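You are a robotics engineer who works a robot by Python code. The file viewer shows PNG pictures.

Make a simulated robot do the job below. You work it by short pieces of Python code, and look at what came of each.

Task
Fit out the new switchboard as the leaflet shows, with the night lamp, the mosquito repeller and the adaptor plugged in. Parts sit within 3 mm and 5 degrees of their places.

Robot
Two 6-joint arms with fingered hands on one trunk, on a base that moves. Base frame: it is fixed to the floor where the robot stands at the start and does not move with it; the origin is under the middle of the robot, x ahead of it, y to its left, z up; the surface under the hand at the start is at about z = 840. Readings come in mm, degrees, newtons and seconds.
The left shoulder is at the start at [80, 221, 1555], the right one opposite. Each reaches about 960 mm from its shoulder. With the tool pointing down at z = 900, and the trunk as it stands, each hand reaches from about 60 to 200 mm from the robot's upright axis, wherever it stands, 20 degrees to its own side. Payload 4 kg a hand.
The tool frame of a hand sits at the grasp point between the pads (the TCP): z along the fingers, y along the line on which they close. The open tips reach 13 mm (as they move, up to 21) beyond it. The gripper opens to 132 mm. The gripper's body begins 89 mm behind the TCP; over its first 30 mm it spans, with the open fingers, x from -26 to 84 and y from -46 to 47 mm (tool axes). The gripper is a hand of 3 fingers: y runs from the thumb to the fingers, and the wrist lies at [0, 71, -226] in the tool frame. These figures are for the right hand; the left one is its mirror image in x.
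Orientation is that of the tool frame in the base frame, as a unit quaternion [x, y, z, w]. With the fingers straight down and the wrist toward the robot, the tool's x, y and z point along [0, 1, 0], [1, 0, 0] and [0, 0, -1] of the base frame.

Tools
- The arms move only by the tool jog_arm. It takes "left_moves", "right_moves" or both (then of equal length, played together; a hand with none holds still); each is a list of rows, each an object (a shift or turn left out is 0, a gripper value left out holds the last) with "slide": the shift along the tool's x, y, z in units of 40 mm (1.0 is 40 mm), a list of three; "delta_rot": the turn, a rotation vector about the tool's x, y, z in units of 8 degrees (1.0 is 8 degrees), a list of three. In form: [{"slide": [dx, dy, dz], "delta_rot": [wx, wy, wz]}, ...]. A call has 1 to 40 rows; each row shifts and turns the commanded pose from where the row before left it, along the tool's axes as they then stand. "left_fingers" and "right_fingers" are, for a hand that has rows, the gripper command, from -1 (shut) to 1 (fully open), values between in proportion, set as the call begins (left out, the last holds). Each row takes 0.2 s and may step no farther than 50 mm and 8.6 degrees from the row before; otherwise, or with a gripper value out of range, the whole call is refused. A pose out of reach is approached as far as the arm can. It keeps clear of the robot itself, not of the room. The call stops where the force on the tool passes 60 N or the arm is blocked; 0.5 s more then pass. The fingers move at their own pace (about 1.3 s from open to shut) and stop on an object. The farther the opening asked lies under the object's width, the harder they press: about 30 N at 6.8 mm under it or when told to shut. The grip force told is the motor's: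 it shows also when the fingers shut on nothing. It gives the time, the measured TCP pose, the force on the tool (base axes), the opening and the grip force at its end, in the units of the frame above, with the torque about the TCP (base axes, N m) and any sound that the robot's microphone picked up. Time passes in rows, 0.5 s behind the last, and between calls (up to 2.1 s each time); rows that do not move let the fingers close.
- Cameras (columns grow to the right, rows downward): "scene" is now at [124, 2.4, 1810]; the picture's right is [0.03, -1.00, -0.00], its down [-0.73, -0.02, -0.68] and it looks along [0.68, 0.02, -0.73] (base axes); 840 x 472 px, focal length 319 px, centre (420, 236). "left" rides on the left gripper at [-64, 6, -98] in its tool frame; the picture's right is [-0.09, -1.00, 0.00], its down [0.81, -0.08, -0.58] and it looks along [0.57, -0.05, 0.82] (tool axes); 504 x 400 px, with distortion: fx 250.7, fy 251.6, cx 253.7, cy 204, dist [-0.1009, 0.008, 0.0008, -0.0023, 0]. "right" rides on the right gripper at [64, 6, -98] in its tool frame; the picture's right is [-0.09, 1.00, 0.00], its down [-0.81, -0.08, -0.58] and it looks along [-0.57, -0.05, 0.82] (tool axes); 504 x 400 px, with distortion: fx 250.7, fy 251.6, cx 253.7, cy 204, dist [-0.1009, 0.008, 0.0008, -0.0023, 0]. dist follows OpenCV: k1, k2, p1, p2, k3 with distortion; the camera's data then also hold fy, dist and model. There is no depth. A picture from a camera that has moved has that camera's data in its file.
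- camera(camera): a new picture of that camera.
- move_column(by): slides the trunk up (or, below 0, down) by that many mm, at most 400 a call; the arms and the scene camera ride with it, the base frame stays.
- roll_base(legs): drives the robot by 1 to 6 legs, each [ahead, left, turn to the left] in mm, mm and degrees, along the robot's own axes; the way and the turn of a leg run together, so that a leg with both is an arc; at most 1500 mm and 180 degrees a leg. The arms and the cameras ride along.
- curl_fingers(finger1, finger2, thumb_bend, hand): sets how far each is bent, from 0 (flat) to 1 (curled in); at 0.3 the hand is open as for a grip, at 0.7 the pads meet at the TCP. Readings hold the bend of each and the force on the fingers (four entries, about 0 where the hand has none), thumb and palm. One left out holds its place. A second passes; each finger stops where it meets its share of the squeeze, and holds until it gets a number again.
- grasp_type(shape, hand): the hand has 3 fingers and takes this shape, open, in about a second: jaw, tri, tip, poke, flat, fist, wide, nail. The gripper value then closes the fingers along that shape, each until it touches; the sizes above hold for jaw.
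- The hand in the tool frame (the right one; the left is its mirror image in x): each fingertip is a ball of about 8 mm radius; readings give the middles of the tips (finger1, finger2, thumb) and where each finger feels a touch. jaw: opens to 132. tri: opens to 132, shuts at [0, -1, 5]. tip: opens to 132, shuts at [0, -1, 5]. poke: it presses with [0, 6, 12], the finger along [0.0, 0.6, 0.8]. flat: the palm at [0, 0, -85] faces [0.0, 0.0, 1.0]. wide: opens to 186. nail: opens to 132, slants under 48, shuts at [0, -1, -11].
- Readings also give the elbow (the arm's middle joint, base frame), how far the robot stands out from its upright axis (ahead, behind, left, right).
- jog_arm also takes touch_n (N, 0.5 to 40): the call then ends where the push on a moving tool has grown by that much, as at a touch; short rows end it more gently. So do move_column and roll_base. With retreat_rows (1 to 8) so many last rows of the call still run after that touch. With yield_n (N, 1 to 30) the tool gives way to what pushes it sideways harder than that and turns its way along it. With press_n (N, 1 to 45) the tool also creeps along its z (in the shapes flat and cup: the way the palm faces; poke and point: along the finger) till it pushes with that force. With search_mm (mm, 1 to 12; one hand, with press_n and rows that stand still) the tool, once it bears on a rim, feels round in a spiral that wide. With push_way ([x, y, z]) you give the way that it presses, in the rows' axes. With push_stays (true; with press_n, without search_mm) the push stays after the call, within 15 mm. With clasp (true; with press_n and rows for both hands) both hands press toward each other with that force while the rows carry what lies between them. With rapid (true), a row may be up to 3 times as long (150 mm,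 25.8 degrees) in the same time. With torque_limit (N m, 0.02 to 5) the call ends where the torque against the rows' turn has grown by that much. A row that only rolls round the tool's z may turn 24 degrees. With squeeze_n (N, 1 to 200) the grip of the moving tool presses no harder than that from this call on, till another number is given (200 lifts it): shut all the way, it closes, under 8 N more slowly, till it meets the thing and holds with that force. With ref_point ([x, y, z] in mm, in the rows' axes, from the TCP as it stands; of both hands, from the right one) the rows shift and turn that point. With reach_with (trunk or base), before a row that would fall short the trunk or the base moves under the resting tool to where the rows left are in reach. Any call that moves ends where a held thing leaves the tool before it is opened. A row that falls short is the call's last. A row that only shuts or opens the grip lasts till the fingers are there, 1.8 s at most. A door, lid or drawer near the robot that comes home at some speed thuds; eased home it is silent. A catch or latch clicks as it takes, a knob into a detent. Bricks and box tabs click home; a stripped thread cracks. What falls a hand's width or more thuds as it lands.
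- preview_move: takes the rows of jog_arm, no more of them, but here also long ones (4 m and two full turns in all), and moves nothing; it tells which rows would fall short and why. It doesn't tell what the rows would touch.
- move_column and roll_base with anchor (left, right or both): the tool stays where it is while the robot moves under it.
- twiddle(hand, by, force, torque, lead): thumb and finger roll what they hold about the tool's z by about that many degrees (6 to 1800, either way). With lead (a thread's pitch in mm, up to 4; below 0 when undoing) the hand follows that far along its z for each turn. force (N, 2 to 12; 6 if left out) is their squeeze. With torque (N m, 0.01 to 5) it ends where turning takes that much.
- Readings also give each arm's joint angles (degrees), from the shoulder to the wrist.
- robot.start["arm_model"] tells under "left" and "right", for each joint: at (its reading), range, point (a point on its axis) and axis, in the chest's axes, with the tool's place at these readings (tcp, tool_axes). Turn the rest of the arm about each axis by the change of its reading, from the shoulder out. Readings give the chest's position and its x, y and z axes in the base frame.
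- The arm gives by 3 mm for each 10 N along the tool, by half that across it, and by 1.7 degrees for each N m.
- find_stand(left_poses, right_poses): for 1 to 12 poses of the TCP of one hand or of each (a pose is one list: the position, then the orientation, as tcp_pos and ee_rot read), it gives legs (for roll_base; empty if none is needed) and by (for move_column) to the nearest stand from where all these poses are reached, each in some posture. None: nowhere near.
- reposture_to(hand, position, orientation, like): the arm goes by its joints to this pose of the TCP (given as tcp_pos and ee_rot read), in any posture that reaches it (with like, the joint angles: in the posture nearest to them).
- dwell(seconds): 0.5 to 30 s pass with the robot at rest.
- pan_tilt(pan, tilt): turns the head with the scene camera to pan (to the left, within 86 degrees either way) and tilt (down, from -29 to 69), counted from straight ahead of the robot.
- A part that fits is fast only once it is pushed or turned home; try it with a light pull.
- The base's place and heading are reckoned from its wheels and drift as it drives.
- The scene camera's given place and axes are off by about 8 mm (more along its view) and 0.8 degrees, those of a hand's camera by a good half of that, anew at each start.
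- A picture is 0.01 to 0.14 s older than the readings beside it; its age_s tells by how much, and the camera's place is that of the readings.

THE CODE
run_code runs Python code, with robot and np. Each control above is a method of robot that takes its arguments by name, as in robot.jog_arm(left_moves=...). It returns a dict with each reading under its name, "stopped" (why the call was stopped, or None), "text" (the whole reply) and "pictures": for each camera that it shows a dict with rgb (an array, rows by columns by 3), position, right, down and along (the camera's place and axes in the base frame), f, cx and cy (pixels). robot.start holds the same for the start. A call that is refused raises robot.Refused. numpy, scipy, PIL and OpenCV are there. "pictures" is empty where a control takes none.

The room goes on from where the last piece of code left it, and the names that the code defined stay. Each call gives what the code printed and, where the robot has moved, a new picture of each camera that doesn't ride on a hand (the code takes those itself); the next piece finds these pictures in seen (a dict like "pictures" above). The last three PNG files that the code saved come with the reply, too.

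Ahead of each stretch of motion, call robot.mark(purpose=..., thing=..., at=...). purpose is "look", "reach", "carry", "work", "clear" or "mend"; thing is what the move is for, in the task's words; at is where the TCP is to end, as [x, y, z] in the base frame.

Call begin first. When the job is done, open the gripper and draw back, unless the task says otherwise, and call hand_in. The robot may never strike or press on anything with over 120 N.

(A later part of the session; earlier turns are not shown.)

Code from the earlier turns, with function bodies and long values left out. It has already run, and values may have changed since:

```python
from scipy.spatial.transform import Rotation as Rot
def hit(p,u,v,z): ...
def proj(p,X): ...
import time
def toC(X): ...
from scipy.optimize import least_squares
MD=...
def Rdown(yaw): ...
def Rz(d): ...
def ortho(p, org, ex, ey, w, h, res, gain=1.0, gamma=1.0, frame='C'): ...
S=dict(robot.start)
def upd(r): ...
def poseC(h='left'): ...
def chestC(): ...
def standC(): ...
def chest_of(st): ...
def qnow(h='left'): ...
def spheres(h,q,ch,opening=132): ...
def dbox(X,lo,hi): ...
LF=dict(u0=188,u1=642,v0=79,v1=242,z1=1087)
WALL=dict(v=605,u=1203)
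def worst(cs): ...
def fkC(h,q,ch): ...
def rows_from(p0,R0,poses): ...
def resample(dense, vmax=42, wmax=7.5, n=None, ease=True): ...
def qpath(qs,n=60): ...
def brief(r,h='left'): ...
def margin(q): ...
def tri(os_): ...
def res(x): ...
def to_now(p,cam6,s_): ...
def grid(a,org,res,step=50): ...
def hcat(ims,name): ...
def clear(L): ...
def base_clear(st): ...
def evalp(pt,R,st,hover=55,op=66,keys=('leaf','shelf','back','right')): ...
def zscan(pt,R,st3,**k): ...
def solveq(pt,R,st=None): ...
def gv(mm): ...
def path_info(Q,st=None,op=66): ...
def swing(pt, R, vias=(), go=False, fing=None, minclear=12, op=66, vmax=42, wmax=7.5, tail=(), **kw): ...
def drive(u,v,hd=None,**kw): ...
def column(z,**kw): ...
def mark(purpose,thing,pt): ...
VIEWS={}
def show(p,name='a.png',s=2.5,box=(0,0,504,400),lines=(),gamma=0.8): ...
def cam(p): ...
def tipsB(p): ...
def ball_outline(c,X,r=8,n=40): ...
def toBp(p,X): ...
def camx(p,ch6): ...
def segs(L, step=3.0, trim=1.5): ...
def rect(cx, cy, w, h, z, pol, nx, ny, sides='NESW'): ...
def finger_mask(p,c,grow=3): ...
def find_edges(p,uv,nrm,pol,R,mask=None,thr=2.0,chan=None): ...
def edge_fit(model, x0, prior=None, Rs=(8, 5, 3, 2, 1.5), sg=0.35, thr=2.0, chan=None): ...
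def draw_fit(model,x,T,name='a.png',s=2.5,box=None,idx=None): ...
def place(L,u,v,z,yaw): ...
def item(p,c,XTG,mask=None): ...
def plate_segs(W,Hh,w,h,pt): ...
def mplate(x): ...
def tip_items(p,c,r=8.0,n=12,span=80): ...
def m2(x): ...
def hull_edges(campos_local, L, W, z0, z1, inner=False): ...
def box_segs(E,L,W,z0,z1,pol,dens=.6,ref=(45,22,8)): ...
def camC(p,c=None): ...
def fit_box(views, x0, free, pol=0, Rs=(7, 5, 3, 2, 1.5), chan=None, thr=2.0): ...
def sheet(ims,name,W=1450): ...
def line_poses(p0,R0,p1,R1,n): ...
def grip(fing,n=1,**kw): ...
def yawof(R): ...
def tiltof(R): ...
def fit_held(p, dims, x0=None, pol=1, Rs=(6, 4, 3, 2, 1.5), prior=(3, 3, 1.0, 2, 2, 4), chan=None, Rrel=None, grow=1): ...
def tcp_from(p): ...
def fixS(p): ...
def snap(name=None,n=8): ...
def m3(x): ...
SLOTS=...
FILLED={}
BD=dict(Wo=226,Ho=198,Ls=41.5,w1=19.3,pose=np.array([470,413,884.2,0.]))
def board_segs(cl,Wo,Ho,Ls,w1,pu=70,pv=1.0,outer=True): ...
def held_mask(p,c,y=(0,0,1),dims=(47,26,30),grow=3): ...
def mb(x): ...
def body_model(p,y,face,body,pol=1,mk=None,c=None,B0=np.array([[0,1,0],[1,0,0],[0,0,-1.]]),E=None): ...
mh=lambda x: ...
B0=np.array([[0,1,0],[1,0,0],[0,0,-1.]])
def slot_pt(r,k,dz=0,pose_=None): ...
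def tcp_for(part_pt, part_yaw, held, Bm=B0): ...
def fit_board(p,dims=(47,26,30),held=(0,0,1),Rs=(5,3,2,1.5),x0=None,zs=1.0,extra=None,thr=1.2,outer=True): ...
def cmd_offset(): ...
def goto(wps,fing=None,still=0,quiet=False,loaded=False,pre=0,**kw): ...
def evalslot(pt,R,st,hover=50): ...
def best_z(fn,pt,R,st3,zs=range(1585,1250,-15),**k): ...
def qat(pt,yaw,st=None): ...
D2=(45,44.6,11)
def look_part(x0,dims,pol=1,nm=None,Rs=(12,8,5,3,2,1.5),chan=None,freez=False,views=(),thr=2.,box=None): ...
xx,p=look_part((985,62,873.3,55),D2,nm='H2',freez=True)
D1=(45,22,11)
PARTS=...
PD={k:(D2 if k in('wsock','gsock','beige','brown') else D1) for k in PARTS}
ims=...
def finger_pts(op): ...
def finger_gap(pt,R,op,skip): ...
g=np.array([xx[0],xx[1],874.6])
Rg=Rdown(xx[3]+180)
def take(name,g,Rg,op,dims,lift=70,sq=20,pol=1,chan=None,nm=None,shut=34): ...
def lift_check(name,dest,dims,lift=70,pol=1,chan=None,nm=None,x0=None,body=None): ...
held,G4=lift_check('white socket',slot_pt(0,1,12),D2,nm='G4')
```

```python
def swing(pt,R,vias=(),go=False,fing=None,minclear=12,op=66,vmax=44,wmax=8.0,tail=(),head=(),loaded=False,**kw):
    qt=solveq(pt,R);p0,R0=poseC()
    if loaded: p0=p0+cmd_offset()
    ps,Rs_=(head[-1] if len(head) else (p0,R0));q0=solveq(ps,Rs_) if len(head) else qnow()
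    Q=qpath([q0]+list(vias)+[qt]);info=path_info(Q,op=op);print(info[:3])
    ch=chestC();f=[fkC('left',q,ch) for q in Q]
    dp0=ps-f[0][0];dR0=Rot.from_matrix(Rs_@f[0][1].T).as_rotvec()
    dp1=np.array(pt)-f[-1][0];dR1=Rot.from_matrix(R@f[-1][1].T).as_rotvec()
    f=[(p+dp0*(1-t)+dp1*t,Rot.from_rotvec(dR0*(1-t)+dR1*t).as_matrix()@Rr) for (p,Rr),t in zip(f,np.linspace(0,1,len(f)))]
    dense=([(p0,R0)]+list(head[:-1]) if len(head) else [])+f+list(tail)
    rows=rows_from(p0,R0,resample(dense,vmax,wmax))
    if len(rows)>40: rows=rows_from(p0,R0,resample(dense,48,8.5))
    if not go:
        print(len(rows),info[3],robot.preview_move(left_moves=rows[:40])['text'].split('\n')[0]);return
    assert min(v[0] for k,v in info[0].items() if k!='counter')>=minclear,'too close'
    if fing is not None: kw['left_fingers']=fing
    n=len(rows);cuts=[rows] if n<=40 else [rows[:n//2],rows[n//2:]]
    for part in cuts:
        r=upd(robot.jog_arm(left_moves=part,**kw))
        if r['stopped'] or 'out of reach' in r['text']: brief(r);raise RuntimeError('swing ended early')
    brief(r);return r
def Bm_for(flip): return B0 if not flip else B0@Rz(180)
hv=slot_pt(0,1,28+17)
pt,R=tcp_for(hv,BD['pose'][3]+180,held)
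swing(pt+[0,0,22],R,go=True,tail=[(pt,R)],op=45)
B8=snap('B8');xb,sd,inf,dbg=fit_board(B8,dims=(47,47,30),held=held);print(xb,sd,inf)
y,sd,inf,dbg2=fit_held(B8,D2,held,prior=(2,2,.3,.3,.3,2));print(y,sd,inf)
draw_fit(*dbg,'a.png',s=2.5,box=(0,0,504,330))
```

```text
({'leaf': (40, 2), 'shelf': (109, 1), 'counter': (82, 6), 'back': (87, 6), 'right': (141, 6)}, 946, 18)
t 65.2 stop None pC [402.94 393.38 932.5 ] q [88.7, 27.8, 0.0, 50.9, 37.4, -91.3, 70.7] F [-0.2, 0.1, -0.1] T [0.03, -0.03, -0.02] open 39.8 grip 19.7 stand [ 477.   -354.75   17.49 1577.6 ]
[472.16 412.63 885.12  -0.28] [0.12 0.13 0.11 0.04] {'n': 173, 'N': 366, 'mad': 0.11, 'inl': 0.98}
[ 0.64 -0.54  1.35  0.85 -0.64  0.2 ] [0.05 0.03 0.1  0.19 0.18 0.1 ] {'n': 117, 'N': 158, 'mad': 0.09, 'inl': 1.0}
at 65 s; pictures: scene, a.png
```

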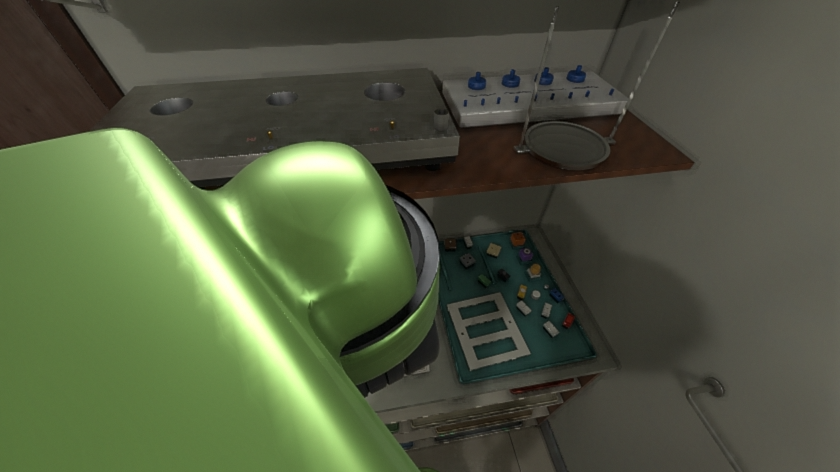

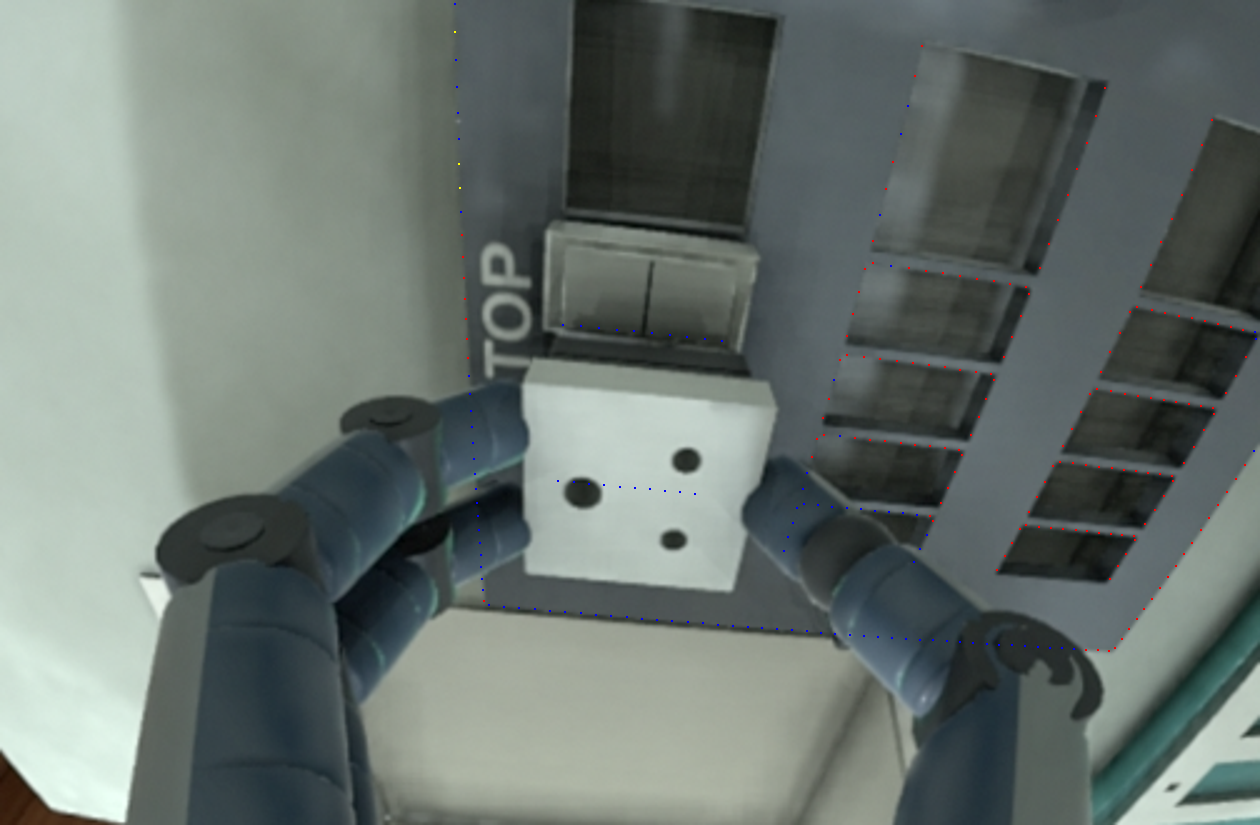

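```python
def insert_module(name,r_,k,held,dims,flip,xb,bias=.6,pol=1,chan=None,refit=True):
    h=held.copy();h[0]-=bias;yawp=180 if flip else 0;md=(47,dims[1]+3,30)
    pt,R=tcp_for(slot_pt(r_,k,28+3.5,xb),xb[3]+yawp,h);p,_=poseC()
    mark('carry',name,pt-[0,0,15])
    goto([(np.r_[pt[:2],p[2]-2],R,1),(pt+[0,0,4],R,1),(pt,R,1)],quiet=True)
    pc=snap('pre');xb,sd,inf,dbg=fit_board(pc,dims=md,held=held,x0=xb,Rs=(4,3,2,1.5));print('board',xb,inf)
    assert inf['inl']>.85 and inf['n']>50
    pt,R=tcp_for(slot_pt(r_,k,28+2.5,xb),xb[3]+yawp,h);err=poseC()[0]-pt;print('err',err,'yawerr',(yawof(poseC()[1])-yawof(R)+180)%360-180)
    r=goto([(pt,R,1),(pt,R,1),(pt-[0,0,4],R,2),(pt-[0,0,17],R,3)],touch_n=6)
    pc=snap('in');xb2,sd,inf,dbg=fit_board(pc,dims=md,held=held,x0=xb,Rs=(4,3,2,1.5))
    y,sd,inf2,dbg2=fit_held(pc,dims,held,pol=pol,chan=chan,prior=(2,2,1,1,1,2),Rs=(4,3,2,1.5))
    d=poseC()[0]+poseC()[1]@y[:3]-slot_pt(r_,k,11,xb2);print('board',xb2,inf,'held',y,inf2,'part-seat',d)
    show(pc,'a.png',3.5,(150,100,360,260),gamma=.6)
    return xb2,d
held=y.copy();BD['pose']=xb.copy()
xb,d=insert_module('white socket',0,1,held,D2,True,xb)
```

```text
board [472.44 411.06 884.94  -0.21] {'n': 179, 'N': 366, 'mad': 0.14, 'inl': 0.95}
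err [-0.78 -2.44  1.17] yawerr -0.012066781664799464
t 68.0 stop None pC [401.36 389.2  900.6 ] q [88.9, 29.7, 0.0, 42.0, 37.1, -85.7, 66.3] F [0.8, -0.1, 0.9] T [-0.05, -0.03, 0.04] open 39.7 grip 20.4 stand [ 477.   -354.75   17.49 1577.6 ]
board [472.77 411.77 884.33  -0.27] {'n': 154, 'N': 366, 'mad': 0.07, 'inl': 0.99} held [ 0.59 -0.72  0.84  0.64 -1.13  0.  ] {'n': 78, 'N': 158, 'mad': 0.06, 'inl': 0.97} part-seat [ 0.3  -0.88  3.22]
at 68 s; pictures: scene, a.png
```

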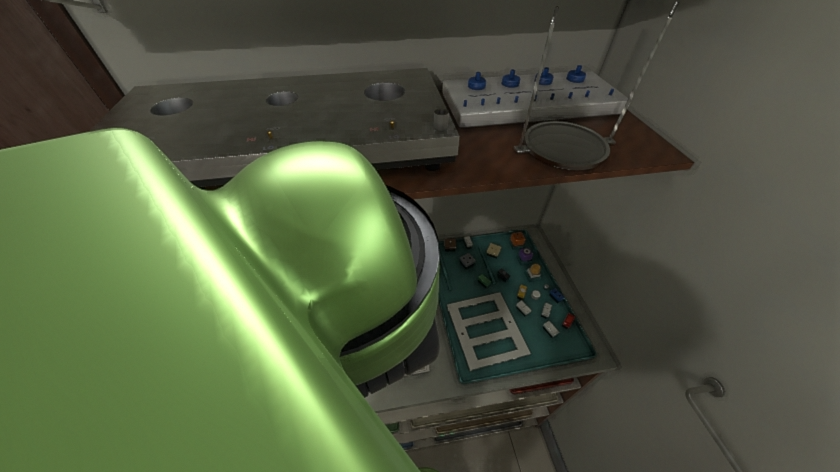

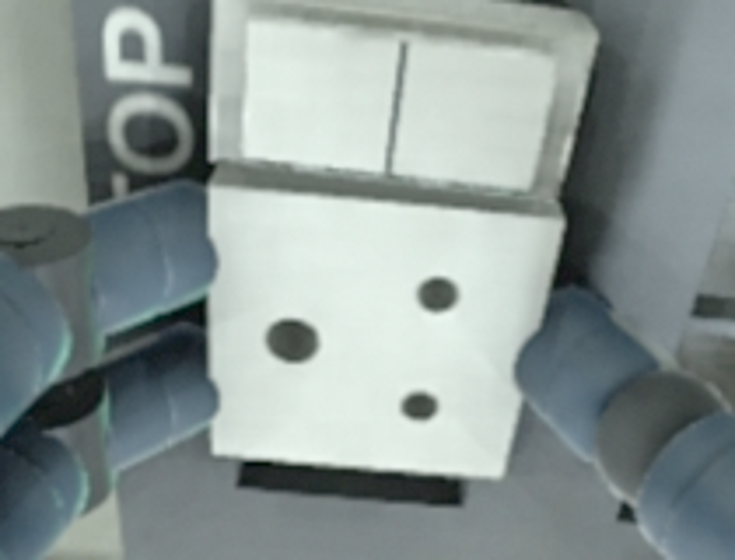

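```python
def press_home(name,r_,k,xb,rise=34,force=38,fing=-1,off=(0,0,0),n=7):
    sp=slot_pt(r_,k,0,xb);p,R=poseC();R=Rdown(xb[3]+(180 if 90<yawof(R)<270 else 0))
    mark('work',name,sp+[0,0,25])
    goto([(p,None,1),(p+[0,0,8],None,1),(sp+R@[.6,0,0]+R@off+[0,0,rise],R,1)],fing=gv(53),loaded=np.linalg.norm(S['left_wrist_force'])>3,quiet=True)
    z=poseC()[0][2]-sp[2];print('risen to',z);assert z>rise-3
    r=upd(robot.jog_arm(left_moves=[dict(slide=[0,0,0])]*n,press_n=force,left_fingers=fing,squeeze_n=200));brief(r)
    print('  tips',S['left_fingertips'],S['left_finger forces'],'tcp above frame',poseC()[0][2]-sp[2])
    return 'snap' in r['text'] or 'click' in r['text']
ok=press_home('white socket',0,1,xb,rise=31);print(ok)
pc=snap('pr');show(pc,'a.png',3.5,(150,100,360,260),gamma=.6)
```

```text
risen to 30.169491689039887
t 73.0 stop None pC [398.47 389.38 905.8 ] q [89.4, 31.1, 0.0, 39.7, 37.9, -85.6, 64.8] F [-8.8, -1.8, 35.3] T [-0.06, 0.06, 0.01] open 0.1 grip 30.1 stand [ 476.93 -354.82   17.49 1578.4 ]
  >> heard: snap
  tips [[-12.6, -2.1, 0.6], [11.8, -0.1, 1.3], [0.0, 2.8, -0.8]] [0.0, 0.0, 0.1, 0.0, 0.0, 0.0] tcp above frame 21.46949168903984
True
at 73 s; pictures: scene, a.png
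```

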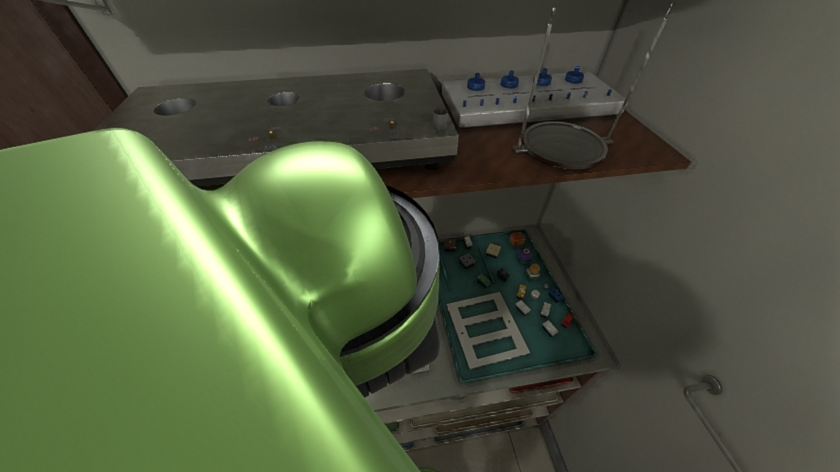

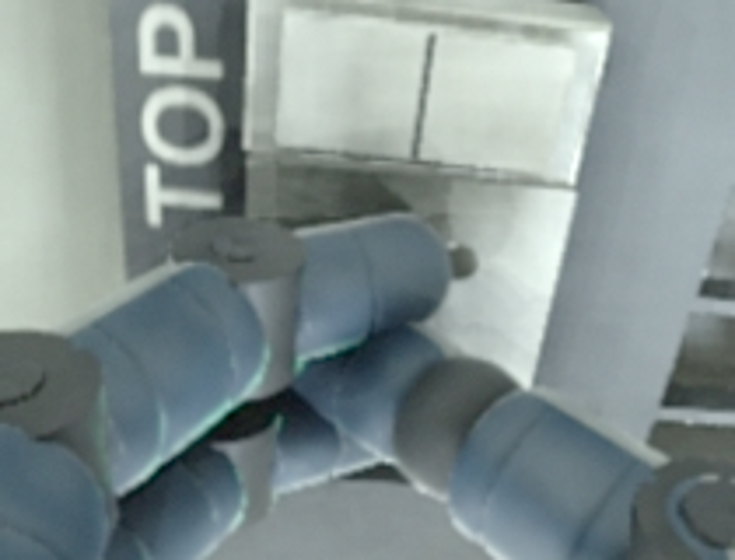

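```python
def retreat(name,dz=55,op=62):
    p,R=poseC();mark('clear',name,p+[0,0,dz])
    # first unload with the fingers as they are held, then rise while they open
    r=goto([(p+[0,0,5],None,1),(p+[0,0,dz*.55],None,1),(p+[0,0,dz],None,1)],fing=gv(op),loaded=True)
def check_seat(p,r_,k,xb,pol=1,chan=None,W=None):
    sp=slot_pt(r_,k,11,xb);W=W or (22 if SLOTS[r_][k][1]==1 else 44.6)
    x_,sd,inf,dbg=fit_box([p],(*sp,xb[3],45,W,11),[0,1,2,3],pol,Rs=(3,2,1.5),chan=chan)
    print('seat',(r_,k),x_[:3]-sp,round(x_[3]-xb[3],2),inf)
retreat('white socket');FILLED[(0,1)]=12
pc=snap('out');xb,sd,inf,dbg=fit_board(pc,dims=None,x0=xb);print(xb,inf);show(pc,'a.png',2.5,(100,30,420,280))
def stage_clear(seq,op=62):
    # seq: list of (q,stand)
    cs=[];zmin=1e9
    for (q0,s0),(q1,s1) in zip(seq[:-1],seq[1:]):
        n=16 if np.abs(np.array(q1)-q0).max()>1 else 5
        for t in np.linspace(0,1,n):
            q=np.array(q0)*(1-t)+np.array(q1)*t;ch=chest_of(np.array(s0)*(1-t)+np.array(s1)*t);L=spheres('left',q,ch,op);c=clear(L)
            tp=fkC('left',q,ch)[0];low=min(tp[2]-8,(L[:,2]-L[:,3]).min());c['low']=(round(low-895),0)
            cs.append(c)
    return {k:v[0] for k,v in worst(cs).items() if k!='counter'}
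def options(pt,R,st1,op=62):
    st0=standC();q0=qnow();q1=solveq(pt,R,st1);out={}
    import itertools
    steps='A'+('B' if np.linalg.norm(np.array(st1[:2])-st0[:2])>6 or abs(st1[2]-st0[2])>1.5 else '')+('C' if abs(st1[3]-st0[3])>4 else '')
    for od_ in itertools.permutations(steps):
        q,s_=q0,st0.copy();seq=[(q,s_)]
        for k in od_:
            s_=s_.copy()
            if k=='A': q=q1
            if k=='B': s_[:3]=st1[:3]
            if k=='C': s_[3]=st1[3]
            seq.append((q,s_))
        out[''.join(od_)]=stage_clear(seq,op)
    for k,v in out.items(): print(k,v)
    print('q',q1.round(0),'base',base_clear(st1));return out
def travel(pt,R,st1,order,fing=None,op=62,tail=(),minclear=12,**kw):
    q1=solveq(pt,R,st1)
    for i,k in enumerate(order):
        if k=='A':
            if i==len(order)-1: swing(pt,R,go=True,fing=fing,op=op,tail=tail,minclear=minclear,**kw)
            else:
                p_,R_=fkC('left',q1,chest_of(standC()));swing(p_,R_,go=True,fing=fing,op=op,minclear=minclear,**kw)
        if k=='B': drive(*st1[:3])
        if k=='C': column(st1[3])
u,v,a=PARTS['gsock'];st1=(560,-345,17.5,1522)
o=options((u,v,925),Rdown(a+180),st1)
print(evalp((u,v,874),Rdown(a+180),st1),evalslot(slot_pt(0,3,12),Rdown(0),st1),finger_gap(np.array([u,v,874.6]),Rdown(a+180),62,'gsock'))
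```

```text
cmd offset [  4.24  -1.14 -18.36]
t 74.2 stop None pC [395.14 389.3  961.6 ] q [89.9, 25.7, 0.0, 59.2, 38.0, -97.2, 73.1] F [0.5, -0.1, 0.3] T [0.01, 0.0, 0.01] open 61.8 grip 0.1 stand [ 477.06 -354.96   17.49 1577.9 ]
[472.73 411.83 884.64  -0.36] {'n': 218, 'N': 356, 'mad': 0.1, 'inl': 1.0}
ABC {'leaf': 49, 'shelf': 69, 'back': 57, 'right': 266, 'low': 16}
ACB {'leaf': 20, 'shelf': 74, 'back': 57, 'right': 266, 'low': 16}
BAC {'leaf': 49, 'shelf': 69, 'back': 47, 'right': 266, 'low': 16}
BCA {'leaf': -7, 'shelf': 110, 'back': 47, 'right': 266, 'low': -4}
CAB {'leaf': -7, 'shelf': 116, 'back': 57, 'right': 266, 'low': -4}
CBA {'leaf': -7, 'shelf': 116, 'back': 47, 'right': 266, 'low': -4}
q [ 52.  33.   0.  50.  34. -59. 120.] base (37, 267)
((61, 'back'), [52, 38, 0, 32, 40, -49, 110]) ((26, 'leaf'), [82, 37, 0, 39, -42, -73, -87]) [(32.0, 'beige'), (45.0, 'sw5')]
at 74 s; pictures: scene, a.png
```

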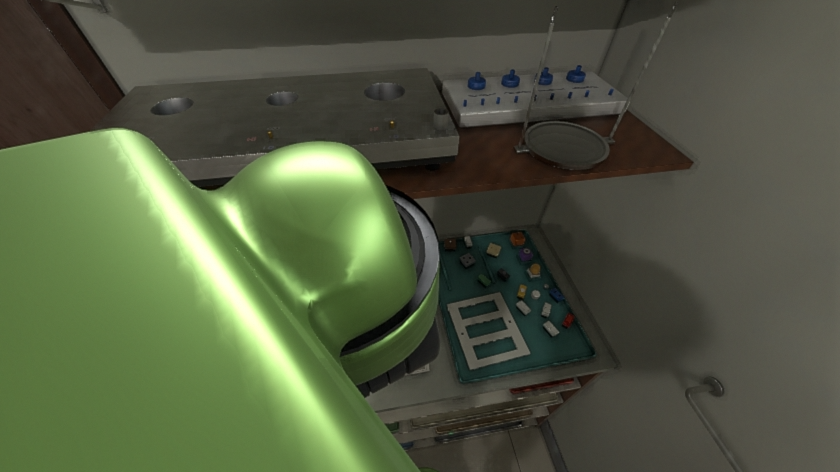

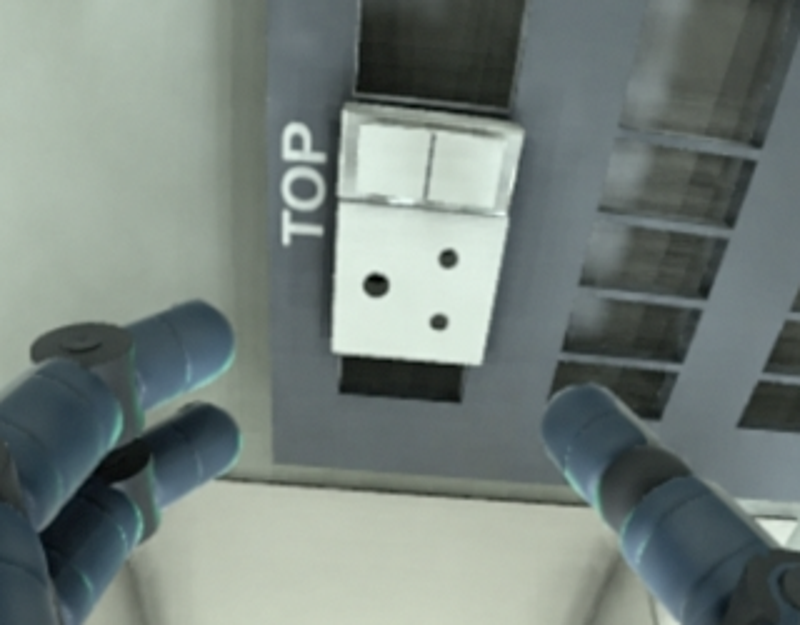

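```python
mark('reach','grey socket',(u,v,874))
travel((u,v,925),Rdown(a+180),st1,'ABC')
xx,p=look_part((u,v,873.3,a),D2,pol=0,nm='H3',freez=True);show(p,'b.png',2)
```

```text
({'leaf': (49, 2), 'shelf': (74, 1), 'counter': (103, 6), 'back': (57, 5), 'right': (359, 6)}, 962, 17)
t 77.4 stop None pC [753.32 441.94 980.9 ] q [52.0, 33.7, 0.0, 49.4, 34.4, -59.3, 119.6] F [0.8, -0.2, -0.4] T [-0.03, 0.0, -0.02] open 61.7 grip 0.1 stand [ 477.   -354.75   17.49 1577.5 ]
t 79.4 stop None pC [833.55 452.57 982.3 ] q [52.1, 33.8, 0.0, 49.2, 34.4, -59.2, 119.5] F [0.4, 0.1, 1.1] T [-0.01, 0.0, 0.02] open 61.7 grip 0.0 stand [ 554.54 -345.92   17.29 1577.1 ]
t 80.7 stop None pC [836.09 450.57 926.3 ] q [52.0, 33.7, 0.0, 49.4, 34.4, -59.3, 119.6] F [0.3, 0.0, 0.2] T [0.01, -0.01, 0.01] open 61.7 grip 0.0 stand [ 554.4  -345.91   17.29 1522.3 ]
part [836.38 446.45 873.52  20.14] [0.05 0.08 0.19 0.13] {'n': 115, 'N': 118, 'mad': 0.17, 'inl': 0.99}
at 81 s; pictures: scene, a.png, b.png
```

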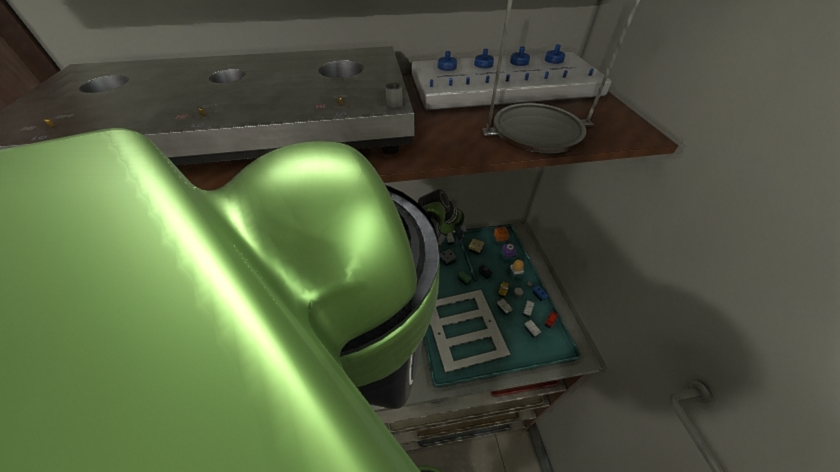

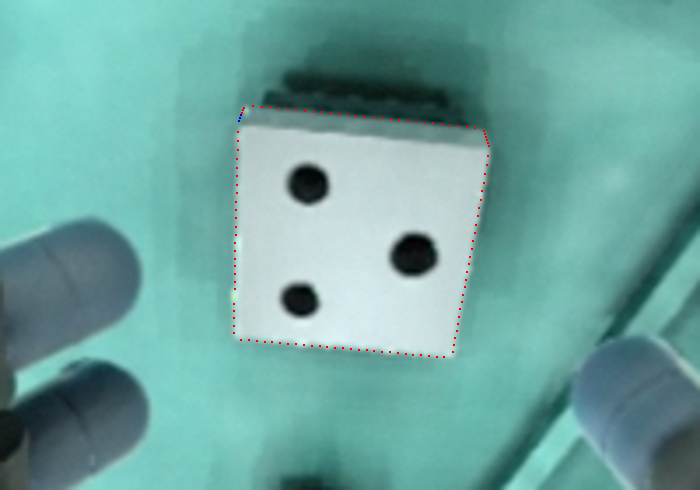

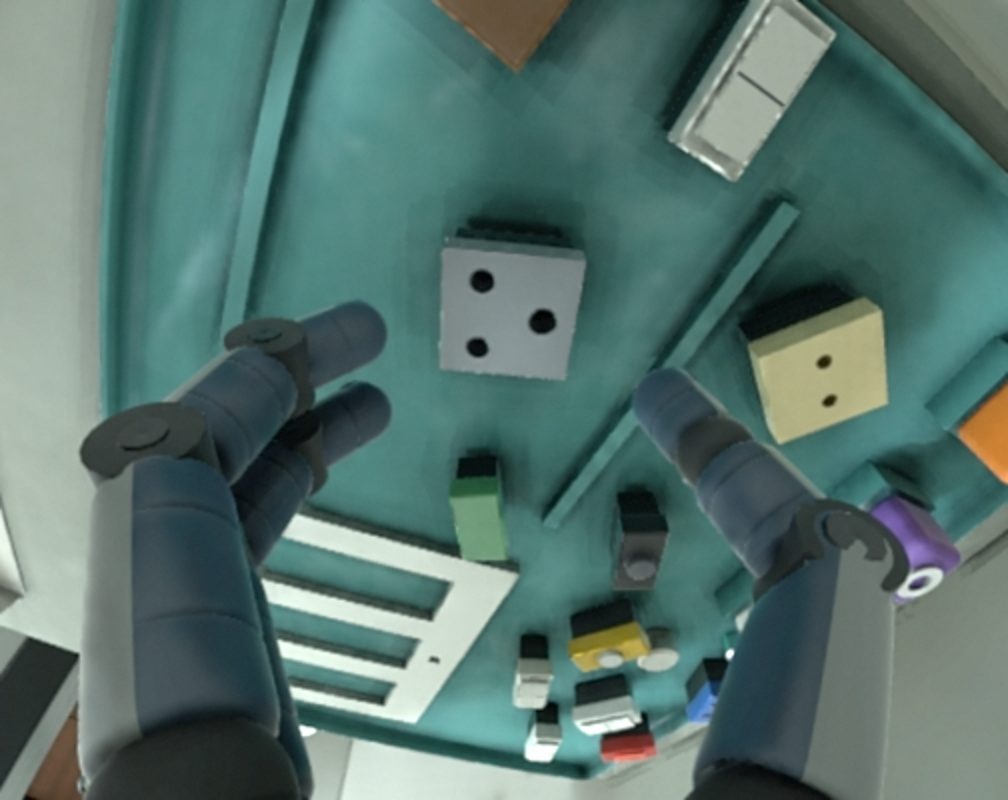

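```python
g=np.array([xx[0],xx[1],874.0]);Rg=Rdown(xx[3]+180)
take('grey socket',g,Rg,62,D2)
held,G5=lift_check('grey socket',slot_pt(0,3,12),D2,pol=0,nm='G5',lift=75);del PARTS['gsock']
BD['pose']=np.array([470.0,412.5,884.3,-.3])
pt,R=tcp_for(slot_pt(0,3,28+17),BD['pose'][3],held)
swing(pt+[0,0,20],R,tail=[(pt,R)],op=45)
print(evalslot(slot_pt(0,3,12),Rdown(0),standC()))
```

```text
t 82.0 stop None pC [835.64 446.06 873.1 ] q [51.8, 38.4, 0.0, 31.5, 40.4, -48.6, 109.2] F [0.5, -0.2, 0.4] T [0.0, 0.0, 0.02] open 61.7 grip 0.1 stand [ 554.4  -345.91   17.29 1522.3 ]
at [-0.35 -0.14 -0.41]
t 83.9 stop None pC [838.33 446.23 874.2 ] q [51.7, 38.7, 0.0, 30.8, 40.5, -48.4, 109.0] F [-0.7, -1.1, -0.8] T [0.0, 0.01, -0.03] open 41.8 grip 20.1 stand [ 554.4  -345.91   17.29 1523.6 ]
  tips [[-12.5, 28.8, 4.7], [12.0, 27.9, 4.6], [-0.2, -27.9, 3.4]] ff [9.2, 9.2, 0.1, 0.0, 18.4, 0.0]
t 85.0 stop None pC [837.89 447.74 948.3 ] q [51.7, 32.1, 0.0, 55.6, 33.0, -63.0, 122.1] F [0.1, 0.1, -0.4] T [-0.02, -0.02, 0.01] open 41.7 grip 20.4 stand [ 554.4  -345.91   17.29 1523.6 ]
held [ 1.09  0.12 -0.84  1.28 -0.07  0.2 ] [0.06 0.04 0.13 0.25 0.23 0.13] {'n': 109, 'N': 158, 'mad': 0.14, 'inl': 0.97}
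({'leaf': (31, 2), 'shelf': (107, 0), 'counter': (83, 6), 'back': (-43, 6), 'right': (271, 6)}, 946, 25)
30 [[834, 446, 950], [728, 525, 956], [652, 582, 979], [601, 604, 989], [551, 588, 975], [481, 532, 951]] every row is in reach
((28, 'leaf'), [82, 37, 0, 37, -42, -72, -87])
at 85 s; pictures: scene, a.png
```

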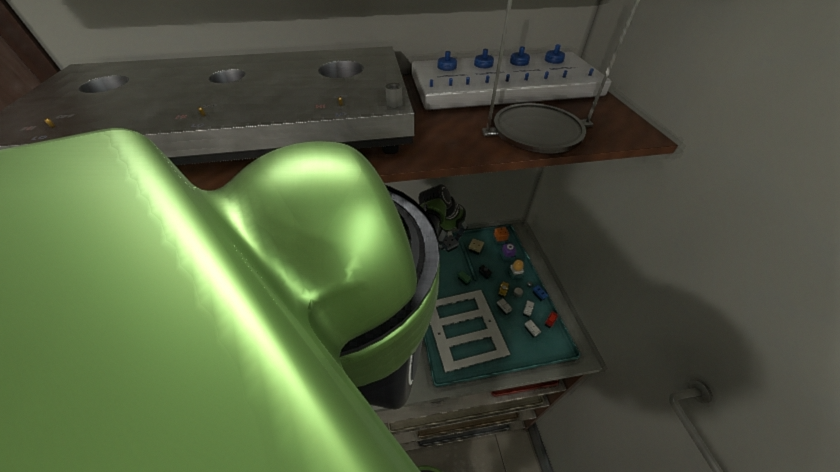

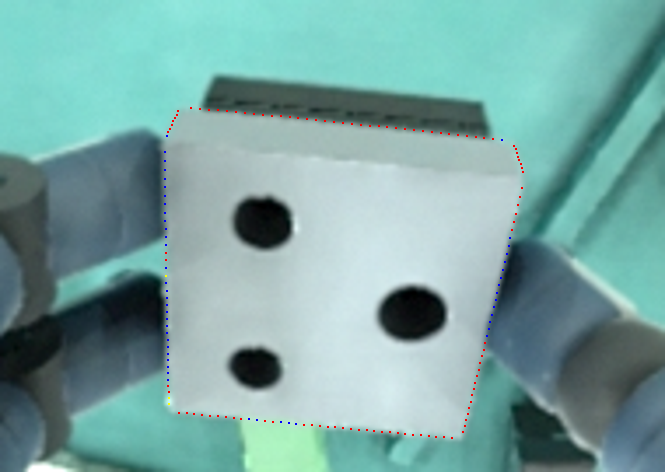

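```python
def fit_held2(p,dims,x0=None,pol=1,prior=(3,3,1.5,2,.7,3),chan=None,Rs=(6,4,3,2,1.5),body=None):
    c=cam(p);mk=finger_mask(p,c,1);x0=np.array([.7,-.3,0,0,0,0.]) if x0 is None else np.array(x0,float)
    E=hull_edges(np.array([4,-63,100.]),dims[0],dims[1],-dims[2],0);body=body or (40.9,dims[1]-3.5,17)
    mh=lambda x:[body_model(p,x,dims,body,pol,mk,c,E=E)]
    y,sd,inf,T=edge_fit(mh,x0,lambda x:(x-x0)/np.array(prior),Rs,chan=chan);return y,sd,inf,(mh,y,T)
for nm,dims,pol in(('G3',D1,1),('G4',D2,1),('G5',D2,0)):
    y,sd,inf,dbg=fit_held2(VIEWS[nm],dims,pol=pol);print(nm,y,sd,inf)
draw_fit(*dbg,'a.png',s=3.5,box=(160,115,350,250));held=y.copy()
WANT=dict(leaf=35,shelf=35,back=30,right=30)
def clear_f(L):
    X=L[:,:3];r=L[:,3]
    e=np.array([0,LF['v1']-LF['v0'],LF['z1']-845.]);ln=np.linalg.norm(e);e/=ln;n=np.array([0,-e[2],e[1]])
    Y=X-[0,LF['v0'],845];Y=np.c_[Y[:,0],Y@e,Y@n]
    return np.array([(dbox(Y,[LF['u0'],0,-4],[LF['u1'],ln,2])-r).min(),(np.minimum(dbox(X,[0,185,1410],[1210,620,1700]),dbox(X,[1060,430,1260],[1190,620,1430]))-r).min(),
      (WALL['v']-X[:,1]-r).min(),(np.minimum(WALL['u']-X[:,0],dbox(X,[1080,-700,700],[1210,-130,1120]))-r).min()])
def opt_via(q0,q1,ch,op=50,zmin=None,nv=1,n=17):
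    idx=[0,1,3,4,5,6];rg=MD['left']['rg'];ends=[clear_f(spheres('left',q,ch,op)) for q in(q0,q1)]
    want=np.minimum([35,35,30,30],np.minimum(*ends)+2);pe=[fkC('left',q,ch)[0] for q in(q0,q1)]
    zmin=min(pe[0][2],pe[1][2])-2 if zmin is None else zmin
    ts=np.linspace(0,1,nv+2)[1:-1];v0=np.array([q0+(q1-q0)*t for t in ts])
    def mk(x):
        v=v0.copy();v[:,idx]+=x.reshape(nv,6);return v
    def rs(x):
        Q=qpath([q0]+list(mk(x))+[q1],n);r=[];Pp=[]
        for q in Q:
            L=spheres('left',q,ch,op);p,R=fkC('left',q,ch);Pp.append(p)
            r+=list(np.maximum(want-clear_f(L),0)*1.5)+[max(zmin-p[2],0)*1.5,max(zmin-22-(L[:,2]-L[:,3]).min(),0),max(7-margin(q),0)*6,max(27-q[3],0)*3,np.degrees(np.arccos(np.clip(-R[2,2],-1,1)))*.08]
        Pp=np.array(Pp)
        return np.r_[r,np.diff(Pp,2,axis=0).ravel()*.12,x*.12]
    so=least_squares(rs,np.zeros(6*nv),diff_step=None,x_scale=5,max_nfev=25)
    return list(mk(so.x))
pt,R=tcp_for(slot_pt(0,3,28+17),BD['pose'][3],held)
t0=time.time();vs=opt_via(qnow(),solveq(pt+[0,0,20],R),chestC(),45);print(vs,time.time()-t0)
swing(pt+[0,0,20],R,vias=vs,tail=[(pt,R)],op=45)
```

```text
G3 [ 1.72 -0.33  0.55  0.12 -0.14 -0.09] [0.11 0.1  0.16 0.33 0.18 0.23] {'n': 112, 'N': 159, 'mad': 0.08, 'inl': 1.0}
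G4 [ 0.63 -0.69  1.27  0.55 -0.3   0.21] [0.05 0.04 0.11 0.27 0.14 0.12] {'n': 133, 'N': 195, 'mad': 0.1, 'inl': 1.0}
G5 [ 1.    0.19 -1.08  1.57 -0.56  0.05] [0.05 0.04 0.09 0.2  0.14 0.12] {'n': 145, 'N': 195, 'mad': 0.11, 'inl': 0.98}
[array([  68.94,   35.69,    0.  ,   51.98,    3.59, -108.05,   10.66])] 4.303574562072754
({'leaf': (32, 2), 'shelf': (95, 0), 'counter': (80, 6), 'back': (55, 6), 'right': (271, 6)}, 945, 7)
28 [[834, 446, 950], [724, 457, 947], [651, 471, 952], [601, 484, 953], [554, 487, 952], [488, 473, 947]] every row is in reach
at 85 s; pictures: scene, a.png
```

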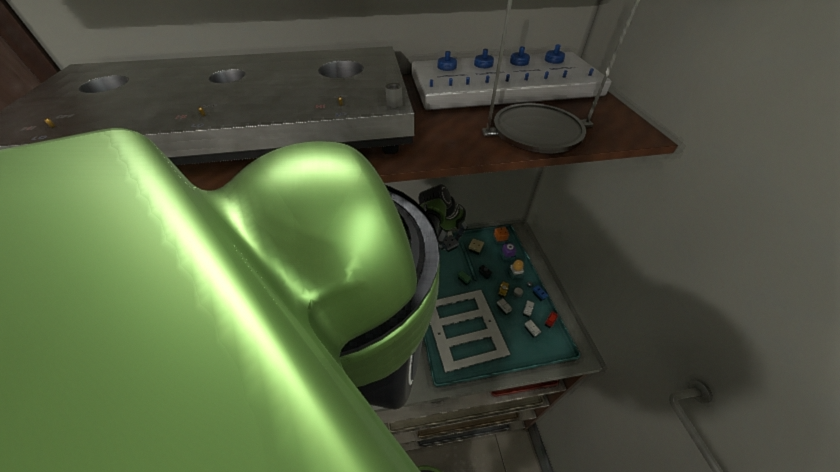

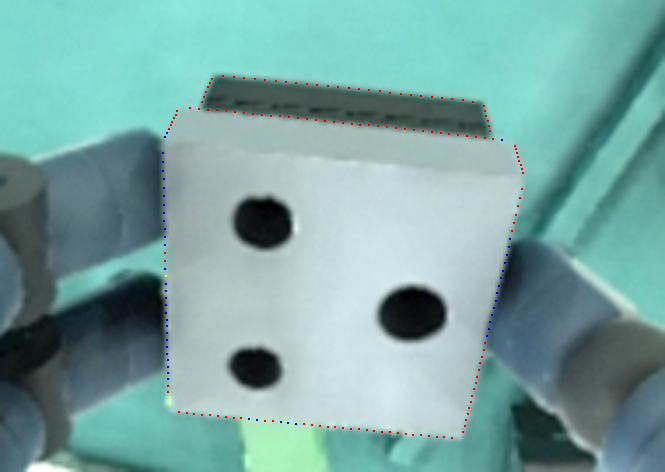

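```python
mark('carry','grey socket',slot_pt(0,3,12))
swing(pt+[0,0,20],R,vias=vs,tail=[(pt,R)],op=45,go=True)
pc=snap('hov');xb,sd,inf,dbg=fit_board(pc,dims=(47,47,30),held=held,Rs=(9,6,4,3,2,1.5));print(xb,sd,inf)
y,sd,inf2,dbg2=fit_held(pc,D2,held,pol=0,prior=(2,2,.3,.3,.3,2));print(y,inf2)
draw_fit(*dbg,'b.png',s=2,box=(0,0,504,330))
```

```text
({'leaf': (32, 2), 'shelf': (95, 0), 'counter': (80, 6), 'back': (55, 6), 'right': (271, 6)}, 945, 7)
t 91.1 stop None pC [398.11 455.42 931.4 ] q [82.9, 32.9, 0.0, 51.7, -38.8, -79.1, -94.2] F [0.9, 0.1, -0.2] T [0.0, 0.02, -0.04] open 41.0 grip 19.7 stand [ 554.4  -345.91   17.29 1522.7 ]
[470.25 412.14 884.39  -0.31] [0.11 0.12 0.09 0.04] {'n': 154, 'N': 386, 'mad': 0.1, 'inl': 0.98}
[ 1.08 -0.17 -0.55  1.39 -1.05 -0.33] {'n': 97, 'N': 158, 'mad': 0.11, 'inl': 1.0}
at 91 s; pictures: scene, b.png
```

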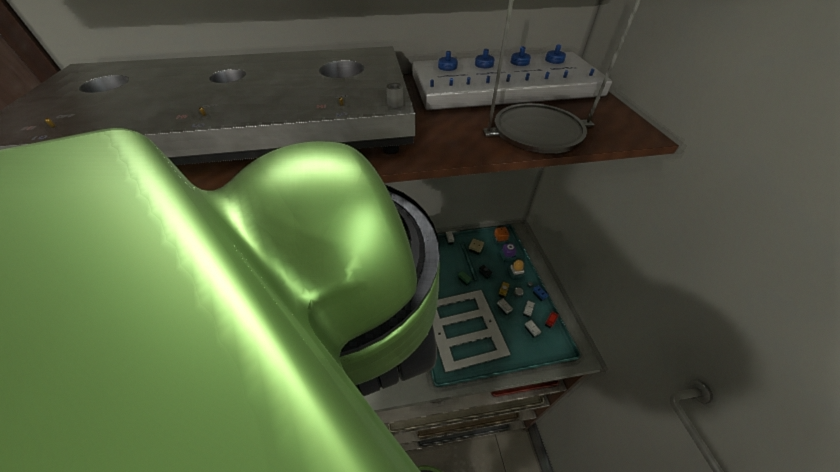

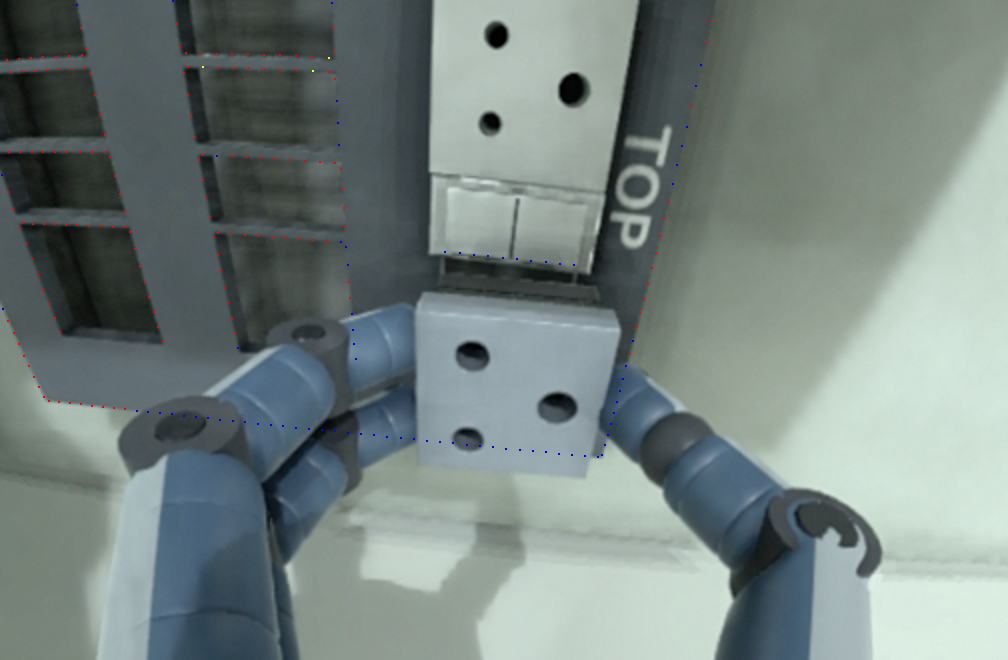

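```python
def insert_module(name,r_,k,held,dims,flip,xb,bias=.7,pol=1,chan=None,fitb=None):
    h=held.copy();h[0]-=bias;yawp=180 if flip else 0;md=(47,dims[1]+3,30)
    away=1.0*(((r_,k-1) in FILLED)-((r_,k+1) in FILLED))
    pt,R=tcp_for(slot_pt(r_,k,28+3.5,xb)+[0,away,0],xb[3]+yawp,h);p,_=poseC()
    mark('carry',name,pt-[0,0,15])
    r=goto([(np.r_[pt[:2],p[2]-1.5],R,1),(pt,R,3)],quiet=True,touch_n=5)
    assert not r['stopped'],r['stopped']
    pc=snap('pre');xb,sd,inf,dbg=fit_board(pc,dims=md,held=held,x0=xb,Rs=(4,3,2,1.5));print('board',xb,inf)
    assert inf['inl']>.85 and inf['n']>50
    pt,R=tcp_for(slot_pt(r_,k,28+2.5,xb),xb[3]+yawp,h);err=poseC()[0]-pt;print('err',err,'yawerr',round((yawof(poseC()[1])-yawof(R)+180)%360-180,2))
    r=goto([(pt,R,1),(pt,R,1),(pt-[0,0,4],R,2),(pt-[0,0,16],R,3)],touch_n=6)
    pc=snap('in');xb2,sd,inf,dbg=fit_board(pc,dims=md,held=held,x0=xb,Rs=(4,3,2,1.5))
    d=poseC()[0]+poseC()[1]@held[:3]-slot_pt(r_,k,11,xb2);print('board',xb2,inf,'part-seat',d)
    show(pc,'a.png',2.5,(150,100,360,260),gamma=.6)
    return xb2,d
held=np.array([1.05,0,-.8,1.5,-.7,-.1])
xb,d=insert_module('grey socket',0,3,held,D2,False,xb,pol=0)
if d[2]<7:
    ok=press_home('grey socket',0,3,xb,rise=31);print(ok)
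    if ok:
        retreat('grey socket');FILLED[(0,3)]=12
        pc=snap('out');show(pc,'b.png',2,(100,30,420,280))
```

```text
board [469.78 412.76 885.25  -0.25] {'n': 141, 'N': 386, 'mad': 0.14, 'inl': 0.93}
err [ 1.61  0.97 -0.55] yawerr 0.01
t 94.3 stop None pC [400.17 457.46 900.7 ] q [82.7, 35.5, 0.0, 41.6, -39.9, -72.8, -89.2] F [0.1, -0.6, 1.3] T [-0.01, 0.05, -0.04] open 41.0 grip 19.7 stand [ 554.47 -345.99   17.29 1522.7 ]
board [469.74 413.17 884.75  -0.26] {'n': 118, 'N': 386, 'mad': 0.12, 'inl': 0.95} part-seat [-0.15  1.51  5.08]
risen to 30.549919103688808
t 99.8 stop None pC [404.72 457.99 904.9 ] q [82.0, 38.0, 0.0, 37.1, -41.5, -72.5, -87.8] F [1.7, -14.2, 36.2] T [-0.06, 0.05, 0.05] open 0.0 grip 29.7 stand [ 554.54 -346.06   17.19 1523.5 ]
  >> heard: snap
  tips [[-11.9, -0.3, 1.5], [12.5, -1.1, 0.9], [-0.5, 1.6, -1.0]] [0.1, 0.1, 0.0, 0.0, 0.1, 0.0] tcp above frame 20.14991910368883
True
cmd offset [ -3.8   -0.95 -18.77]
t 101.6 stop None pC [404.15 457.73 959.9 ] q [81.8, 33.0, 0.0, 56.3, -39.4, -83.7, -97.1] F [0.3, 0.0, -0.4] T [0.01, 0.0, -0.01] open 61.7 grip 0.1 stand [ 554.47 -345.99   17.29 1524.1 ]
at 102 s; pictures: scene, a.png, b.png
```

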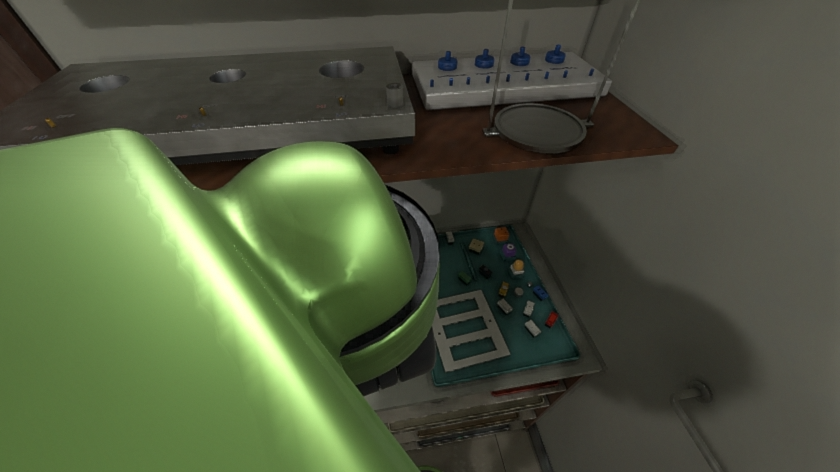

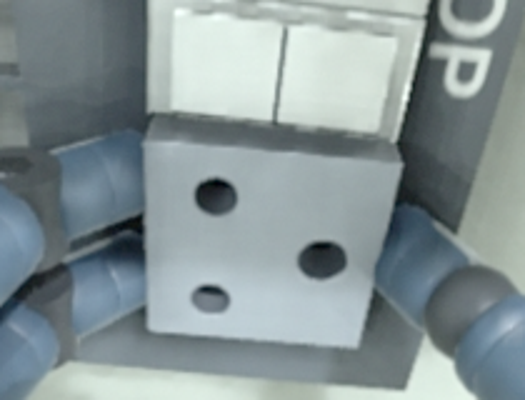

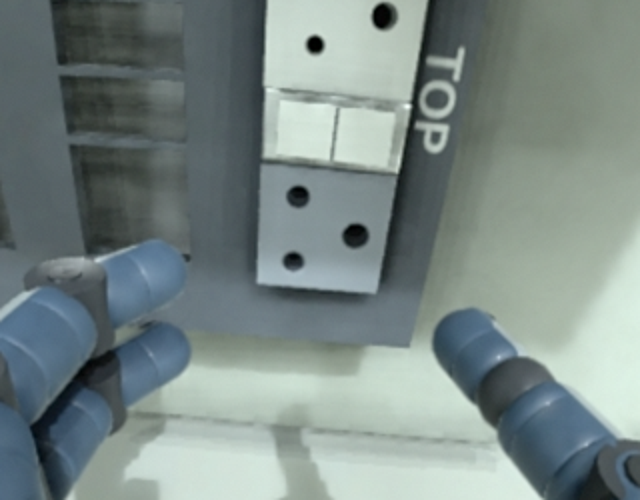

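```python
H3=VIEWS['H3'];G5=VIEWS['G5'];c=cam(H3)
ims=[]
for k,views in dict(sw5=['H3'],beige=['H3'],green=['H3'],black=['H3','H1'],brown=['G5']).items():
    u,v,a=PARTS[k]
    x_,sd,inf,dbg=fit_box([VIEWS[n] for n in views],(u,v,873.3,a,*PD[k]),[0,1,3],1 if k[0]=='s' else 0,Rs=(6,4,3,2,1.5))
    print(k,x_[[0,1,3]],inf)
    if k in('sw5','beige'): PARTS[k]=tuple(x_[[0,1,3]])
h1,h2=toC(hit(c,824/2-.5,361/2-.5,873.3)),toC(hit(c,829/2-.5,401/2-.5,873.3));print(h1,h2,(h1+h2)/2)
org=(740,640,843)
a=grid(ortho(c,org,(1,0,0),(0,-1,0),330,150,0.5,2.5,.7),org,.5,20)
org2=(340,660,843)
b=grid(ortho(cam(VIEWS['out']),org2,(1,0,0),(0,-1,0),330,150,0.5,1.3,1),org2,.5,20)
sheet([a,b,show(G5,None,2,(150,0,504,200)),show(VIEWS['G1'],None,5,(380,300,504,400))],'a.png')
```

```text
sw5 [866.93 538.74  88.7 ] {'n': 77, 'N': 92, 'mad': 0.09, 'inl': 1.0}
beige [954.98 476.94  52.7 ] {'n': 104, 'N': 118, 'mad': 0.06, 'inl': 1.0}
green [870.02 345.93 120.21] {'n': 77, 'N': 92, 'mad': 0.16, 'inl': 0.88}
black [949.67 358.83 117.48] {'n': 132, 'N': 184, 'mad': 0.46, 'inl': 0.74}
brown [791.85 537.73  76.99] {'n': 27, 'N': 118, 'mad': 0.21, 'inl': 0.93}
[946.86 483.15 873.3 ] [962.31 471.01 873.3 ] [954.58 477.08 873.3 ]
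at 102 s; pictures: a.png
```

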